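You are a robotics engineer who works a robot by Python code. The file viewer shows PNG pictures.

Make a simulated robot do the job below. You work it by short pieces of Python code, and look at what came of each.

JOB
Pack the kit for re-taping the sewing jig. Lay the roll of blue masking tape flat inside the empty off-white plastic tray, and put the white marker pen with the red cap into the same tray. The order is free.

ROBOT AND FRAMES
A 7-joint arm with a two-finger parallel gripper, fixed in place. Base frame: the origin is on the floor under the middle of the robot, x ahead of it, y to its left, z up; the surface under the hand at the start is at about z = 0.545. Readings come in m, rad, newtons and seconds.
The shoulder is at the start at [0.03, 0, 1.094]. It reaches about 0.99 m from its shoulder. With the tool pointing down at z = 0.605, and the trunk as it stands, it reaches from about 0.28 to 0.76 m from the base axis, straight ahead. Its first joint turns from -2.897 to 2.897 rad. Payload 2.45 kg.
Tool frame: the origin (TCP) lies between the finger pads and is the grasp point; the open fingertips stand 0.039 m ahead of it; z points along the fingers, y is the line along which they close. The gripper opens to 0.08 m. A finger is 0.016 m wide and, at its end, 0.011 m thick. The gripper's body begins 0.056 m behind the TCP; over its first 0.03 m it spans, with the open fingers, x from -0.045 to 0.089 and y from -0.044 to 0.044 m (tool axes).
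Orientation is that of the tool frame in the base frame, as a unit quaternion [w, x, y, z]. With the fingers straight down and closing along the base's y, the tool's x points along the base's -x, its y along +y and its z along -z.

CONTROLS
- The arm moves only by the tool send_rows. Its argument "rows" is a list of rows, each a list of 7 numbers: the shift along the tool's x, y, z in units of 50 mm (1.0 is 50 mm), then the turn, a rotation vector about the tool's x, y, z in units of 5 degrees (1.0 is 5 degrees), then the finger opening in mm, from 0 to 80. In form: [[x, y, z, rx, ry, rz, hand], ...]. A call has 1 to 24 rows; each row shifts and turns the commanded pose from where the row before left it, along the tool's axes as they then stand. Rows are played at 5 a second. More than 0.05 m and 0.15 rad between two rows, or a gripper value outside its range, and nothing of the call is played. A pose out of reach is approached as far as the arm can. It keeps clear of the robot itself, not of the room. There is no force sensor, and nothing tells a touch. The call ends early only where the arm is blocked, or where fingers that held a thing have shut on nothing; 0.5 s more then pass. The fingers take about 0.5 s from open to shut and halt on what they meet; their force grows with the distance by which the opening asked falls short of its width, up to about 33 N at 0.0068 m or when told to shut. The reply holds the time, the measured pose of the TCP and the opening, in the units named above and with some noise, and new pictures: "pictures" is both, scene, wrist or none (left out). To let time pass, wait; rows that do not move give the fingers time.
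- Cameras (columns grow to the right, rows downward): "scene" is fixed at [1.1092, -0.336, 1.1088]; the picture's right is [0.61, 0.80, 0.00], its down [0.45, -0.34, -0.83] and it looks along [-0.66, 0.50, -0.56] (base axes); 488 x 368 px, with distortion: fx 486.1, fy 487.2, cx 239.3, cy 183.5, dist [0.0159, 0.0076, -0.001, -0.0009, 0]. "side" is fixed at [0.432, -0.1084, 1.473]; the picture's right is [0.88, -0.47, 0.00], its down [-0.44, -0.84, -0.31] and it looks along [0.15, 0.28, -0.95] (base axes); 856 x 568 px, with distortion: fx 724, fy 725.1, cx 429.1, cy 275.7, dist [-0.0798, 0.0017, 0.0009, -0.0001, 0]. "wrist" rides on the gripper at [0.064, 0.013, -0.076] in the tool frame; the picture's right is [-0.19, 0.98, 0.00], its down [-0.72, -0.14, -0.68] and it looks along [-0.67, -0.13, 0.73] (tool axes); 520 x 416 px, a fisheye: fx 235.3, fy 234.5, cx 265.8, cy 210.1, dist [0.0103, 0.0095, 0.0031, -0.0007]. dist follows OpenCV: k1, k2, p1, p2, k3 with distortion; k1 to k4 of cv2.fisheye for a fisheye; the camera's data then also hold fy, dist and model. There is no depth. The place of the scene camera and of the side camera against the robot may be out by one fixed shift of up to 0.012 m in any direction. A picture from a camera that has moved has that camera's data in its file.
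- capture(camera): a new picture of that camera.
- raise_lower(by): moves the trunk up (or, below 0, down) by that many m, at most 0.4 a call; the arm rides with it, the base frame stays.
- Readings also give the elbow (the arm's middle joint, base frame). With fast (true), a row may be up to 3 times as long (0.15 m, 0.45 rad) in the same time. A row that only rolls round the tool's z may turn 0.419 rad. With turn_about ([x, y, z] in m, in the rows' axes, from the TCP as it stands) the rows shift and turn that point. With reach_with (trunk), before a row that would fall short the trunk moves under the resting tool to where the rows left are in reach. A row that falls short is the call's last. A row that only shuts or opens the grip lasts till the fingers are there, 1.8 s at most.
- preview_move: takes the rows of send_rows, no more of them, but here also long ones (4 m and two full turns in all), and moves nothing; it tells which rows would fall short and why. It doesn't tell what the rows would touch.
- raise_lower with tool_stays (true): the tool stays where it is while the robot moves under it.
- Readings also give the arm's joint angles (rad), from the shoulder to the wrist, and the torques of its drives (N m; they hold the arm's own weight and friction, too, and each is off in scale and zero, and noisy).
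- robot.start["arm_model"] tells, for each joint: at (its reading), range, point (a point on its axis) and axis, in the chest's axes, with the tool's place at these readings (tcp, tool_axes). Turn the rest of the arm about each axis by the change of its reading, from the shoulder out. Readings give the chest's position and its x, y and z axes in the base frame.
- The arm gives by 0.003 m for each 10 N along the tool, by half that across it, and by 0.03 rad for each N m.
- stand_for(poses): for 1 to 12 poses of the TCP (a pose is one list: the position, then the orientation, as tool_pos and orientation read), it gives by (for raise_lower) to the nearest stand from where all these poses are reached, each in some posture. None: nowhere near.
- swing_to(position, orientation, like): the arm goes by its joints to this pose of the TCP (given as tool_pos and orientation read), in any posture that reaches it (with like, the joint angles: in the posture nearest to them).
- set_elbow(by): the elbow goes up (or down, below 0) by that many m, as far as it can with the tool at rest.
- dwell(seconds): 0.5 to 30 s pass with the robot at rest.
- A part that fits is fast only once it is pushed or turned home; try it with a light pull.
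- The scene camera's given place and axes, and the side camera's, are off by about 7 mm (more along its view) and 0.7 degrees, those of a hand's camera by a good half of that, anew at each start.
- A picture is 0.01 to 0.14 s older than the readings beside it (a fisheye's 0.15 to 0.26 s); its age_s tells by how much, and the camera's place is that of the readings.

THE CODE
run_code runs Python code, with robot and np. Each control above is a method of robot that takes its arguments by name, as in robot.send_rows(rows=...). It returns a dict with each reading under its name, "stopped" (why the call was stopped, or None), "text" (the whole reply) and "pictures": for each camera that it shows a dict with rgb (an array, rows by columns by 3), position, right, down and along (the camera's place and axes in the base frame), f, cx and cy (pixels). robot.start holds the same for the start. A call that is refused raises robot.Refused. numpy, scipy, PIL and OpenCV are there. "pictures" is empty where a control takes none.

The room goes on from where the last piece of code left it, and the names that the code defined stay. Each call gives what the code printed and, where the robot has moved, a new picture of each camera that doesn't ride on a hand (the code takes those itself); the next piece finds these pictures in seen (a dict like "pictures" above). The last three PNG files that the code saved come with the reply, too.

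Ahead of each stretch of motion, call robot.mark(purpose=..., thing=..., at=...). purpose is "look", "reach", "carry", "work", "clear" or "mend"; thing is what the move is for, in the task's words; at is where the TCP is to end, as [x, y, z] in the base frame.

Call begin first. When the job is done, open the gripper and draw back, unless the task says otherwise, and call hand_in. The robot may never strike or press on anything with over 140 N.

Request:
begin()

```text
The code runs in /workdir/runs/start0.
t: 0.0
tool_pos: [0.5602, 0.1918, 0.8743]
orientation: [0.001, -0.001, 1.0, 0.0]
finger_gap: 0.0799
joint angles: [-0.33, 0.768, 0.024, 1.744, -0.03, 0.63, 0.372]
joint torques: [0.47, -25.14, -1.02, -5.35, -0.07, -0.07, -0.01]
elbow: [0.322, 0.1008, 1.3583]
trunk travel left (down, up): [-0.123, 0.417]
chest position: [-0.0001, 0.0007, 1.0944]
chest axes: [[1.0, 0.0002, -0.0003], [-0.0002, 1.0, -0.0001], [0.0003, 0.0001, 1.0]]
at 0 s; pictures: scene, side
```

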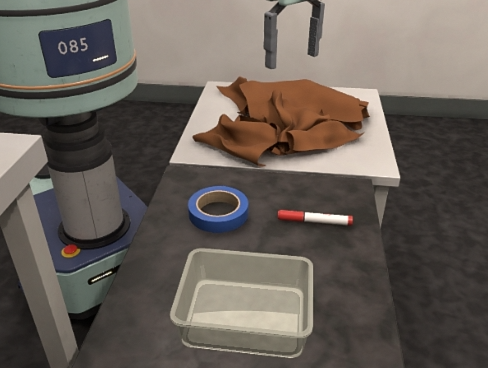

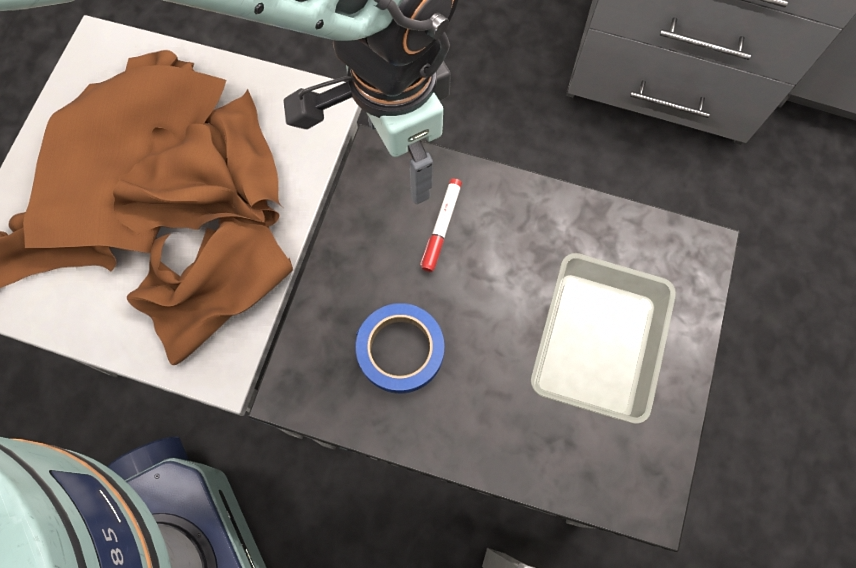

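```python
import cv2, numpy as np
from PIL import Image
s=robot.start
for k,v in s.items():
    if k!='pictures': print(k, v)
for c,p in s['pictures'].items():
    print(c,{k:v for k,v in p.items() if k!='rgb'}, p['rgb'].shape)
w=robot.capture(camera='wrist')
print({k:v for k,v in w['pictures']['wrist'].items() if k!='rgb'})
Image.fromarray(w['pictures']['wrist']['rgb']).resize((1040,832),Image.LANCZOS).save('w.png')
Image.fromarray(s['pictures']['side']['rgb']).crop((330,150,710,450)).resize((1520,1200),Image.LANCZOS).save('side.png')
Image.fromarray(s['pictures']['scene']['rgb']).crop((150,168,370,368)).resize((1320,1200),Image.LANCZOS).save('scene.png')
```

```text
stopped None
text t: 0.0
tool_pos: [0.5602, 0.1918, 0.8743]
orientation: [0.001, -0.001, 1.0, 0.0]
finger_gap: 0.0799
joint angles: [-0.33, 0.768, 0.024, 1.744, -0.03, 0.63, 0.372]
joint torques: [0.47, -25.14, -1.02, -5.35, -0.07, -0.07, -0.01]
elbow: [0.322, 0.1008, 1.3583]
trunk travel left (down, up): [-0.123, 0.417]
chest position: [-0.0001, 0.0007, 1.0944]
chest axes: [[1.0, 0.0002, -0.0003], [-0.0002, 1.0, -0.0001], [0.0003, 0.0001, 1.0]]
t 0.0
tool_pos [0.5602, 0.1918, 0.8743]
orientation [0.001, -0.001, 1.0, 0.0]
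finger_gap 0.0799
joint angles [-0.33, 0.768, 0.024, 1.744, -0.03, 0.63, 0.372]
joint torques [0.47, -25.14, -1.02, -5.35, -0.07, -0.07, -0.01]
elbow [0.322, 0.1008, 1.3583]
trunk travel left (down, up) [-0.123, 0.417]
chest position [-0.0001, 0.0007, 1.0944]
chest axes [[1.0, 0.0002, -0.0003], [-0.0002, 1.0, -0.0001], [0.0003, 0.0001, 1.0]]
arm_model {'at': [-0.33057, 0.76777, 0.02496, 1.74411, -0.02985, 0.62989, 0.37245], 'range': [[-2.86234, 2.86234], [-1.46608, 2.05949], [-2.56563, 2.56563], [0.03491, 2.56563], [-2.86234, 2.86234], [-2.00713, 2.00713], [-3.00197, 3.00197]], 'point': [[0.0297, -0.0001, -0.1728], [0.0296, -0.0001, 0.0003], [0.1095, 0.0273, 0.0879], [0.3226, 0.1015, 0.2648], [0.4185, 0.1377, 0.1913], [0.5583, 0.1923, -0.0144], [0.5583, 0.1923, -0.0844]], 'axis': [[0.0003, 0.0001, -1.0], [-0.3246, 0.9459, 0.0], [0.6567, 0.2253, 0.7197], [-0.3415, 0.9397, 0.0173], [0.5491, 0.2144, -0.8078], [-0.3641, 0.9314, -0.0002], [0.0005, -0.0001, -1.0]], 'slides': [False, False, False, False, False, False, False], 'tcp': [0.5584, 0.1923, -0.218], 'tool_axes': [[-1.0, -0.0002, -0.0005], [-0.0002, 1.0, -0.0001], [0.0005, -0.0001, -1.0]]}
scene {'position': array([ 1.1092, -0.336 ,  1.1088]), 'right': array([0.6065, 0.795 , 0.    ]), 'down': array([ 0.4482, -0.342 , -0.8259]), 'along': array([-0.6567,  0.501 , -0.5638]), 'f': 486.1, 'cx': 239.3, 'cy': 183.5, 'fy': 487.2, 'dist': array([ 0.0159,  0.0076, -0.001 , -0.0009,  0.    ]), 'model': 'radial', 'age_s': 0.093} (368, 488, 3)
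wrist {'position': array([0.4954, 0.2043, 0.952 ]), 'right': array([ 0.1936,  0.9811, -0.0012]), 'down': array([ 0.7187, -0.141 ,  0.6809]), 'along': array([ 0.6679, -0.1327, -0.7323]), 'f': 235.3, 'cx': 265.8, 'cy': 210.1, 'fy': 234.5, 'dist': array([ 0.0103,  0.0095,  0.0031, -0.0007]), 'model': 'fisheye', 'age_s': 0.183} (416, 520, 3)
side {'position': array([ 0.432 , -0.1084,  1.473 ]), 'right': array([ 0.884 , -0.4675,  0.    ]), 'down': array([-0.444 , -0.8396, -0.313 ]), 'along': array([ 0.1463,  0.2767, -0.9498]), 'f': 724.0, 'cx': 429.1, 'cy': 275.7, 'fy': 725.1, 'dist': array([-0.0798,  0.0017,  0.0009, -0.0001,  0.    ]), 'model': 'radial', 'age_s': 0.105} (568, 856, 3)
{'position': array([0.4954, 0.2043, 0.952 ]), 'right': array([ 0.1936,  0.9811, -0.0012]), 'down': array([ 0.7187, -0.141 ,  0.6809]), 'along': array([ 0.6679, -0.1327, -0.7323]), 'f': 235.3, 'cx': 265.8, 'cy': 210.1, 'fy': 234.5, 'dist': array([ 0.0103,  0.0095,  0.0031, -0.0007]), 'model': 'fisheye', 'age_s': 0.183}
at 0 s; pictures: w.png, side.png, scene.png
```

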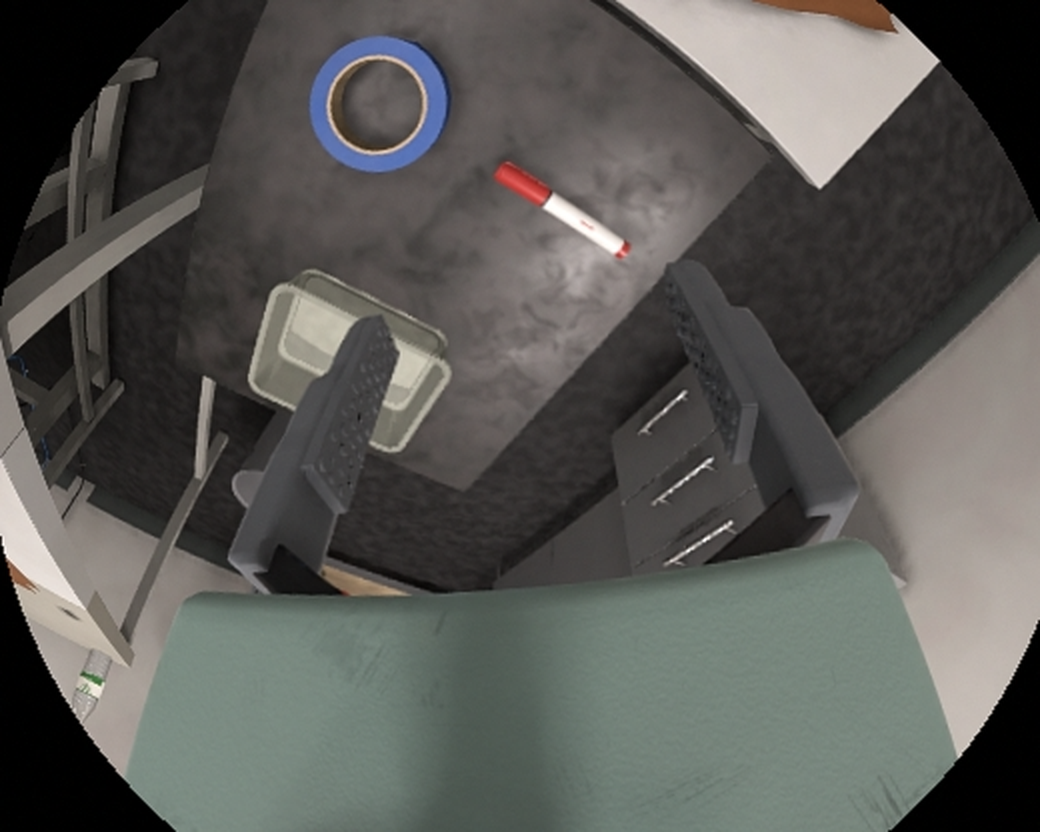

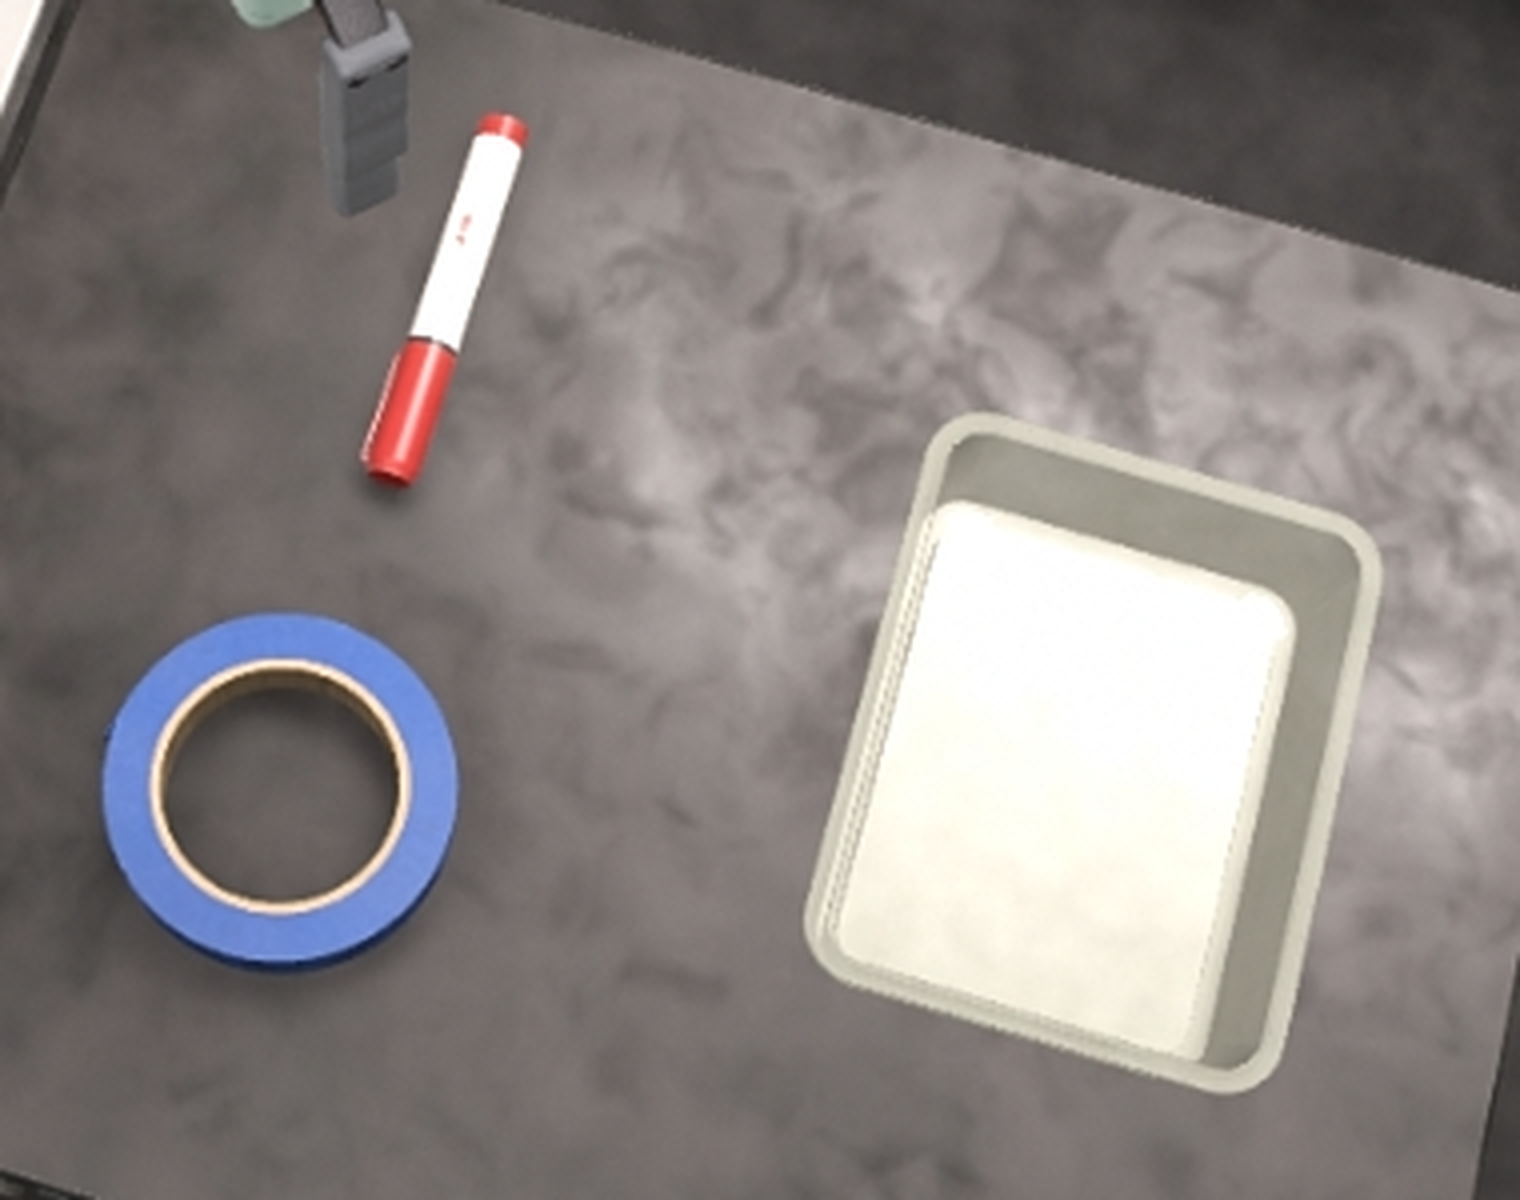

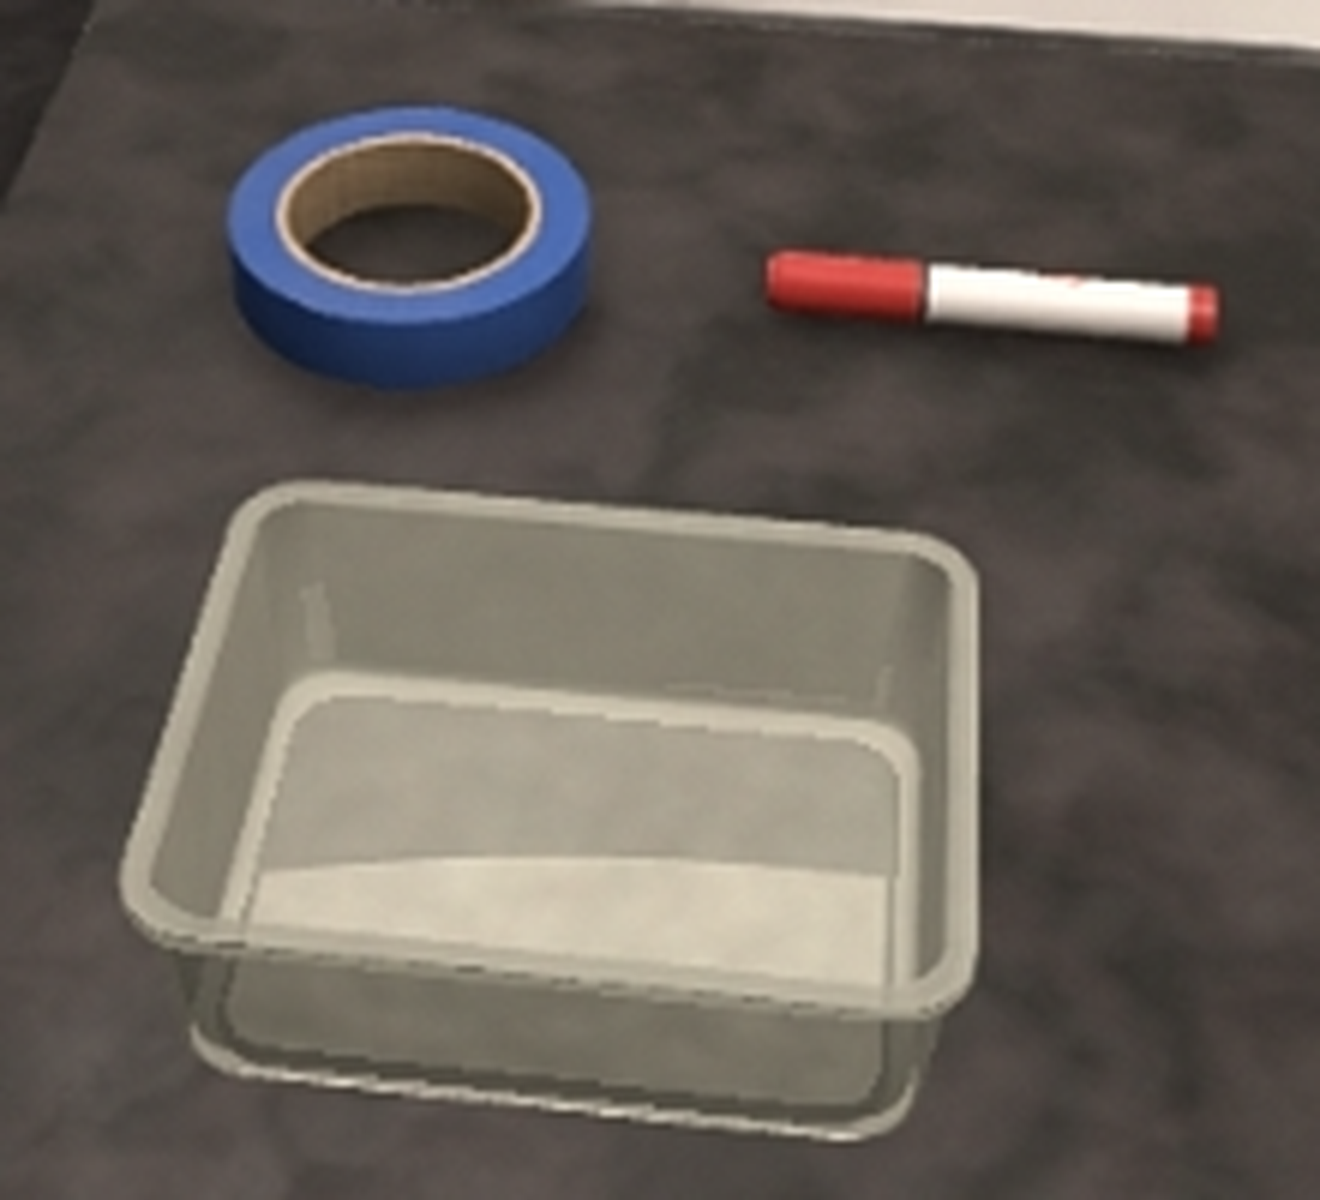

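```python
from scipy.spatial.transform import Rotation as Rot
from scipy.optimize import least_squares
np.set_printoptions(precision=4,suppress=True)
def Kof(c): return np.array([[c['f'],0,c['cx']],[0,c.get('fy',c['f']),c['cy']],[0,0,1.]])
def Rof(c):
    R=np.array([c['right'],c['down'],c['along']],float)
    u,_,vt=np.linalg.svd(R); return u@vt
def rays(c,px):
    px=np.array(px,float).reshape(-1,1,2)
    if c['model']=='fisheye': n=cv2.fisheye.undistortPoints(px,Kof(c),np.array(c['dist'],float))
    else: n=cv2.undistortPoints(px,Kof(c),np.array(c['dist'],float))
    n=n.reshape(-1,2); d=np.c_[n,np.ones(len(n))]@Rof(c)
    return d/np.linalg.norm(d,axis=1,keepdims=True)
def onz(c,px,z):
    d=rays(c,px); t=(z-c['position'][2])/d[:,2]; return np.squeeze(c['position']+d*t[:,None])
def proj(c,P):
    P=np.array(P,float).reshape(-1,3); q=((P-c['position'])@Rof(c).T).reshape(-1,1,3)
    if c['model']=='fisheye': p,_=cv2.fisheye.projectPoints(q,np.zeros(3),np.zeros(3),Kof(c),np.array(c['dist'],float))
    else: p,_=cv2.projectPoints(q,np.zeros(3),np.zeros(3),Kof(c),np.array(c['dist'],float))
    return p.reshape(-1,2)
def tri(obs):
    A=np.zeros((3,3));b=np.zeros(3);L=[]
    for c,p in obs:
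        d=rays(c,p)[0];M=np.eye(3)-np.outer(d,d);A+=M;b+=M@c['position'];L.append((M,c['position']))
    x=np.linalg.solve(A,b);return x,np.array([np.linalg.norm(M@(x-o)) for M,o in L])
SC=s['pictures']['scene'];SI=s['pictures']['side'];W0=w['pictures']['wrist']
si=lambda x,y:(330+(x+.5)/4-.5,150+(y+.5)/4-.5)
sc=lambda x,y:(150+(x+.5)/6-.5,168+(y+.5)/6-.5)
wr=lambda x,y:((x+.5)/2-.5,(y+.5)/2-.5)
F={'tape':(si(281,786),sc(409,211),wr(377,104)),
'capend':(si(388,476),sc(768,280),wr(500,171)),
'joint':(si(434,344),sc(926,292),wr(548,200)),
'tail':(si(505,120),sc(1218,315),wr(628,252))}
for k,(a,b,c) in F.items():
    print(k,'si+sc',*tri([(SI,a),(SC,b)]),'si+w',*tri([(SI,a),(W0,c)]),'sc+w',*tri([(SC,b),(W0,c)]),'all',*tri([(SI,a),(SC,b),(W0,c)]))
# tray rim outer corners (rounded corner's midpoint)
T={'near-robot,left':(si(815,965),sc(255,492),wr(274,288)),'far,left':(si(948,420),sc(962,548),wr(450,366)),'far,right':(si(1372,535),sc(958,1005),wr(402,450)),'near,right':(si(1262,1085),sc(128,920),wr(250,384))}
for k,(a,b,c) in T.items():
    print(k,'si+sc',*tri([(SI,a),(SC,b)]),'all',*tri([(SI,a),(SC,b),(W0,c)]))
```

```text
tape si+sc [0.4932 0.0875 0.5564] [0.0045 0.0045] si+w [0.4936 0.0863 0.5811] [0.0002 0.0002] sc+w [0.4945 0.0801 0.5591] [0.0012 0.0012] all [0.4944 0.0839 0.5611] [0.0066 0.0038 0.0039]
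capend si+sc [0.5749 0.169  0.5412] [0.0049 0.0049] si+w [0.5721 0.1632 0.5756] [0.0001 0.0001] sc+w [0.5783 0.1598 0.5455] [0.0001 0.0001] all [0.577  0.1641 0.5467] [0.0075 0.0041 0.0042]
joint si+sc [0.6108 0.2034 0.5426] [0.0051 0.0051] si+w [0.6051 0.1958 0.5772] [0.0017 0.0017] sc+w [0.6126 0.1948 0.5454] [0.0001 0.0001] all [0.612  0.1988 0.5469] [0.0074 0.0039 0.0041]
tail si+sc [0.6735 0.2677 0.5418] [0.0043 0.0043] si+w [0.6649 0.2567 0.5734] [0.0033 0.0033] sc+w [0.6748 0.2591 0.5445] [0.0004 0.0004] all [0.6742 0.2629 0.5455] [0.0068 0.003  0.0042]
near-robot,left si+sc [ 0.6098 -0.0448  0.5927] [0.003 0.003] all [ 0.6112 -0.0486  0.6002] [0.0062 0.0042 0.0052]
far,left si+sc [0.7372 0.0877 0.5925] [0.0027 0.0027] all [0.7366 0.0831 0.597 ] [0.0059 0.0027 0.0055]
far,right si+sc [ 0.8387 -0.0107  0.5907] [0.0038 0.0038] all [ 0.8386 -0.0124  0.5933] [0.0048 0.0033 0.002 ]
near,right si+sc [ 0.7113 -0.1419  0.5923] [0.0043 0.0043] all [ 0.7098 -0.1441  0.5961] [0.0065 0.0037 0.0053]
at 0 s; pictures: none, as the robot has not moved
```

```python
def Rq(q): return Rot.from_quat([q[1],q[2],q[3],q[0]]).as_matrix()
def zoom(c,box,k,pts=(),name='z.png',lines=(),gain=1.0):
    im=np.array(Image.fromarray(c['rgb']).crop(box).resize(((box[2]-box[0])*k,(box[3]-box[1])*k),Image.BICUBIC))
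    if gain!=1: im=(255*(im/255.)**(1/gain)).astype(np.uint8)
    im=np.ascontiguousarray(im)
    f=lambda p:(int(round((p[0]+.5-box[0])*k-.5)),int(round((p[1]+.5-box[1])*k-.5)))
    for p in pts: cv2.circle(im,f(p),3,(0,255,0),-1)
    for L in lines: cv2.polylines(im,[np.array([f(p) for p in L],np.int32)],False,(255,0,255),1,cv2.LINE_AA)
    Image.fromarray(im).save(name)
def avgcap(cam,n=6):
    ps=[robot.capture(camera=cam)['pictures'][cam] for _ in range(n)]
    c=dict(ps[-1]); c['rgb']=np.mean([p['rgb'] for p in ps],0).round().astype(np.uint8)
    for k in ('position','right','down','along'): c[k]=np.mean([p[k] for p in ps],0)
    return c
p0=np.array(s['tool_pos']);R0=Rq(s['orientation'])
tips=np.array([[x,y,0.039] for y in(-.051,-.04,.04,.051) for x in(-.008,.008)])
P=p0+tips@R0.T
zoom(SC,(245,0,345,85),12,proj(SC,P),'a.png')
zoom(SI,(380,120,470,220),12,proj(SI,P),'b.png',gain=1.3)
zoom(W0,(100,100,440,300),4,proj(W0,P),'c.png',gain=1.5)
```

```text
at 0 s; pictures: a.png, b.png, c.png
```

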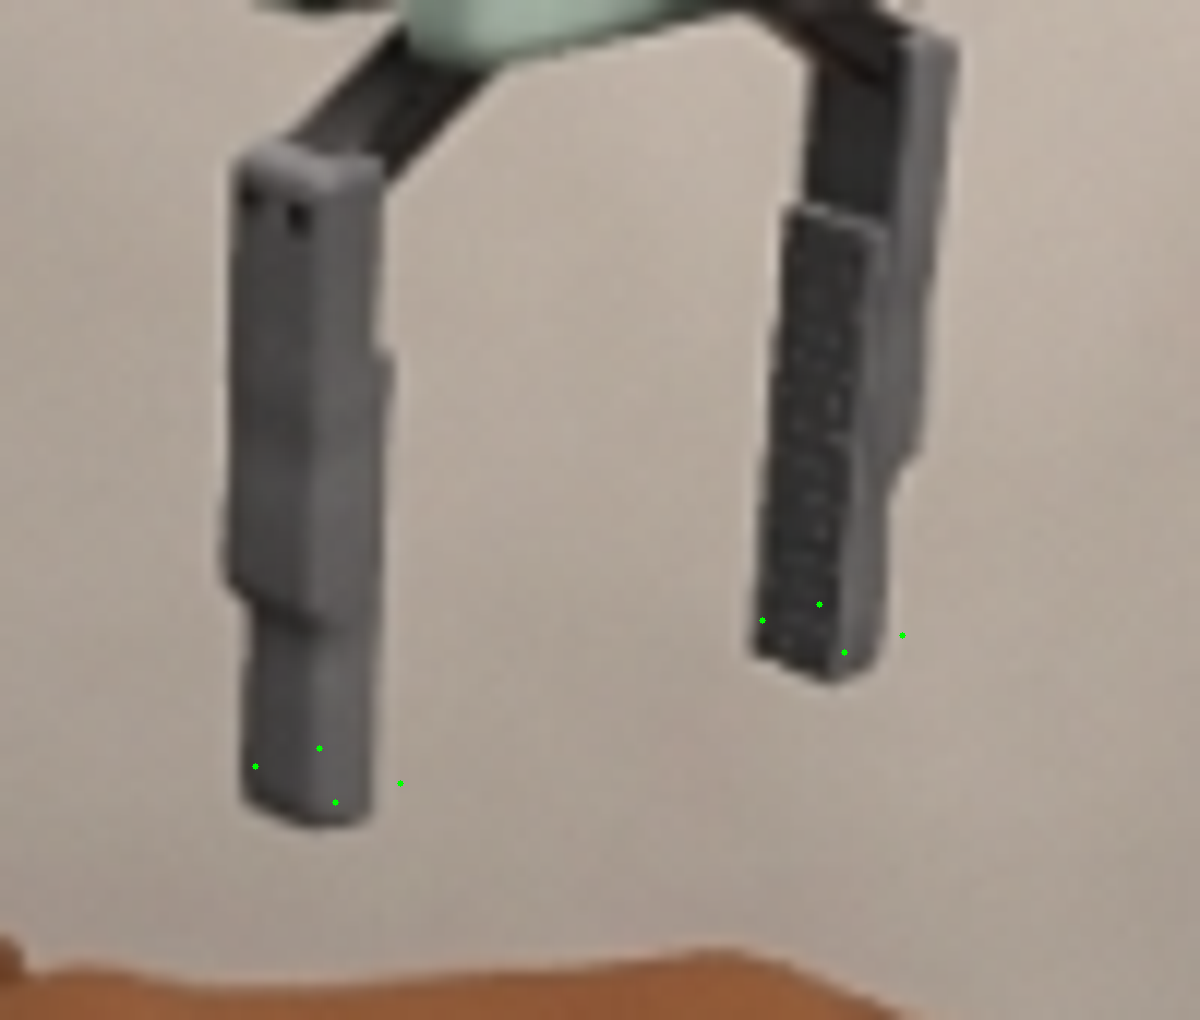

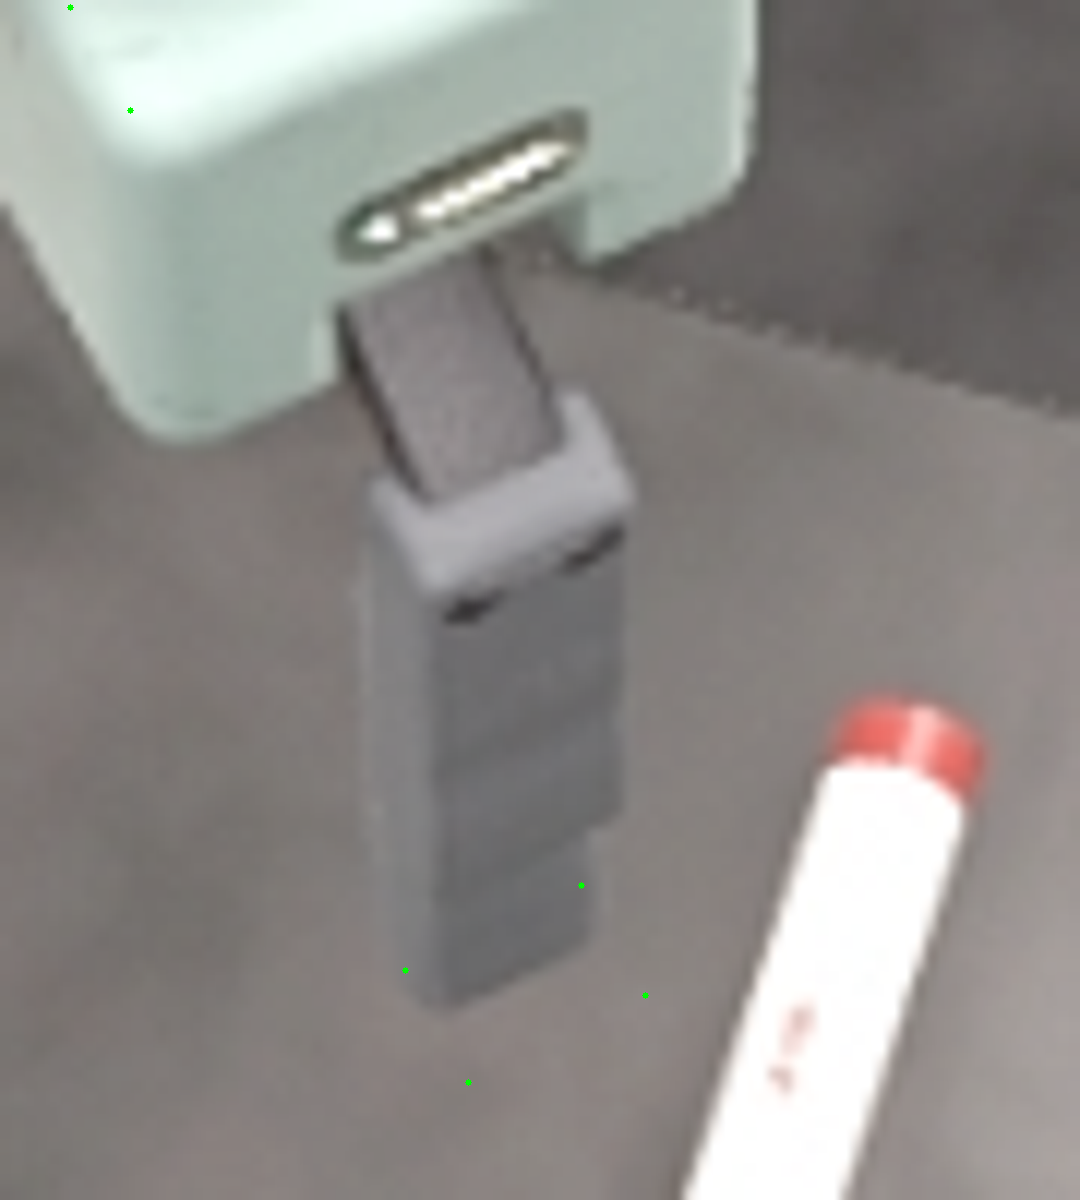

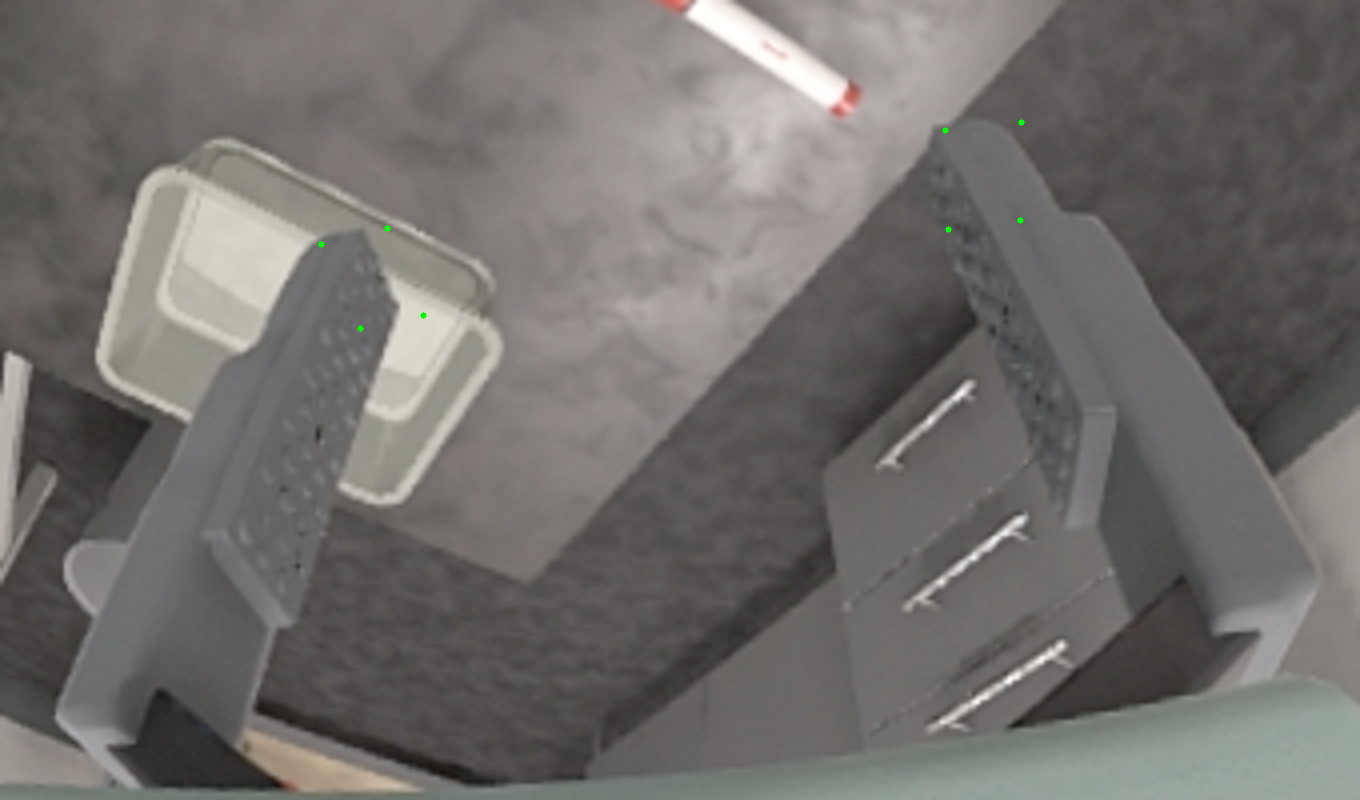

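```python
SC=avgcap('scene',8);SI=avgcap('side',8);W0=avgcap('wrist',8)
rs=[robot.capture(camera='wrist') for _ in range(6)]
print([r['tool_pos'] for r in rs],[r['orientation'] for r in rs], rs[-1]['t'])
def tiles(items,name,h=15,k=12,cols=4,gain=1.4):
    ims=[]
    for c,p,lab in items:
        x,y=int(round(p[0])),int(round(p[1]))
        im=np.array(Image.fromarray(c['rgb']).crop((x-h,y-h,x+h+1,y+h+1)).resize(((2*h+1)*k,)*2,Image.BICUBIC))
        im=np.ascontiguousarray((255*(im/255.)**(1/gain)).astype(np.uint8))
        cv2.circle(im,(int((p[0]-x+h+.5)*k),int((p[1]-y+h+.5)*k)),3,(0,255,0),-1)
        cv2.putText(im,lab+' %.1f,%.1f'%tuple(p),(4,16),0,.5,(255,255,0),1); ims.append(im)
    while len(ims)%cols: ims.append(ims[0]*0)
    Image.fromarray(np.vstack([np.hstack(ims[i:i+cols]) for i in range(0,len(ims),cols)])).save(name)
tiles([(SI,(738.5,232),'si FR'),(W0,(232,245),'w FR'),(SI,(678,549),'si NR'),(W0,(88,179),'w NR'),
(SI,(250,415),'si NL'),(SC,(171,165),'sc NL'),(SC,(372,178),'sc FL'),(W0,(385,77),'w FL'),
(W0,(410,94),'w white'),(SC,(400,178),'sc white'),(SI,(568,95),'si cab'),(W0,(306,217),'w cab')],'a.png')
zoom(SI,(515,240,695,435),7,name='b.png',gain=0.7)
zoom(SC,(160,238,325,368),9,name='c.png')
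```

```text
Traceback (most recent call last):
  File "code4", line 4, in <module>
    print([r['tool_pos'] for r in rs],[r['orientation'] for r in rs], rs[-1]['t'])
           ~^^^^^^^^^^^^
KeyError: 'tool_pos'
at 0 s; pictures: none, as the robot has not moved
```

```python
def tiles(items,name,h=15,k=12,cols=4,gain=1.4):
    ims=[]
    for c,p,lab in items:
        x,y=int(round(p[0])),int(round(p[1]))
        im=np.array(Image.fromarray(c['rgb']).crop((x-h,y-h,x+h+1,y+h+1)).resize(((2*h+1)*k,)*2,Image.BICUBIC))
        im=np.ascontiguousarray((255*(im/255.)**(1/gain)).astype(np.uint8))
        cv2.circle(im,(int((p[0]-x+h+.5)*k),int((p[1]-y+h+.5)*k)),3,(0,255,0),-1)
        cv2.putText(im,lab+' %.1f,%.1f'%tuple(p),(4,16),0,.5,(255,255,0),1); ims.append(im)
    while len(ims)%cols: ims.append(ims[0]*0)
    Image.fromarray(np.vstack([np.hstack(ims[i:i+cols]) for i in range(0,len(ims),cols)])).save(name)
tiles([(SI,(738.5,232),'si FR'),(W0,(232,245),'w FR'),(SI,(678,549),'si NR'),(W0,(88,179),'w NR'),
(SI,(250,415),'si NL'),(SC,(171,165),'sc NL'),(SC,(372,178),'sc FL'),(W0,(385,77),'w FL'),
(W0,(410,94),'w white'),(SC,(400,178),'sc white'),(SI,(568,95),'si cab'),(W0,(306,217),'w cab')],'a.png')
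zoom(SI,(515,240,695,435),7,name='b.png',gain=0.7)
zoom(SC,(160,238,325,368),9,name='c.png')
print(W0['position'],W0['along'])
```

```text
[0.4954 0.2043 0.952 ] [ 0.6679 -0.1327 -0.7323]
at 0 s; pictures: a.png, b.png, c.png
```

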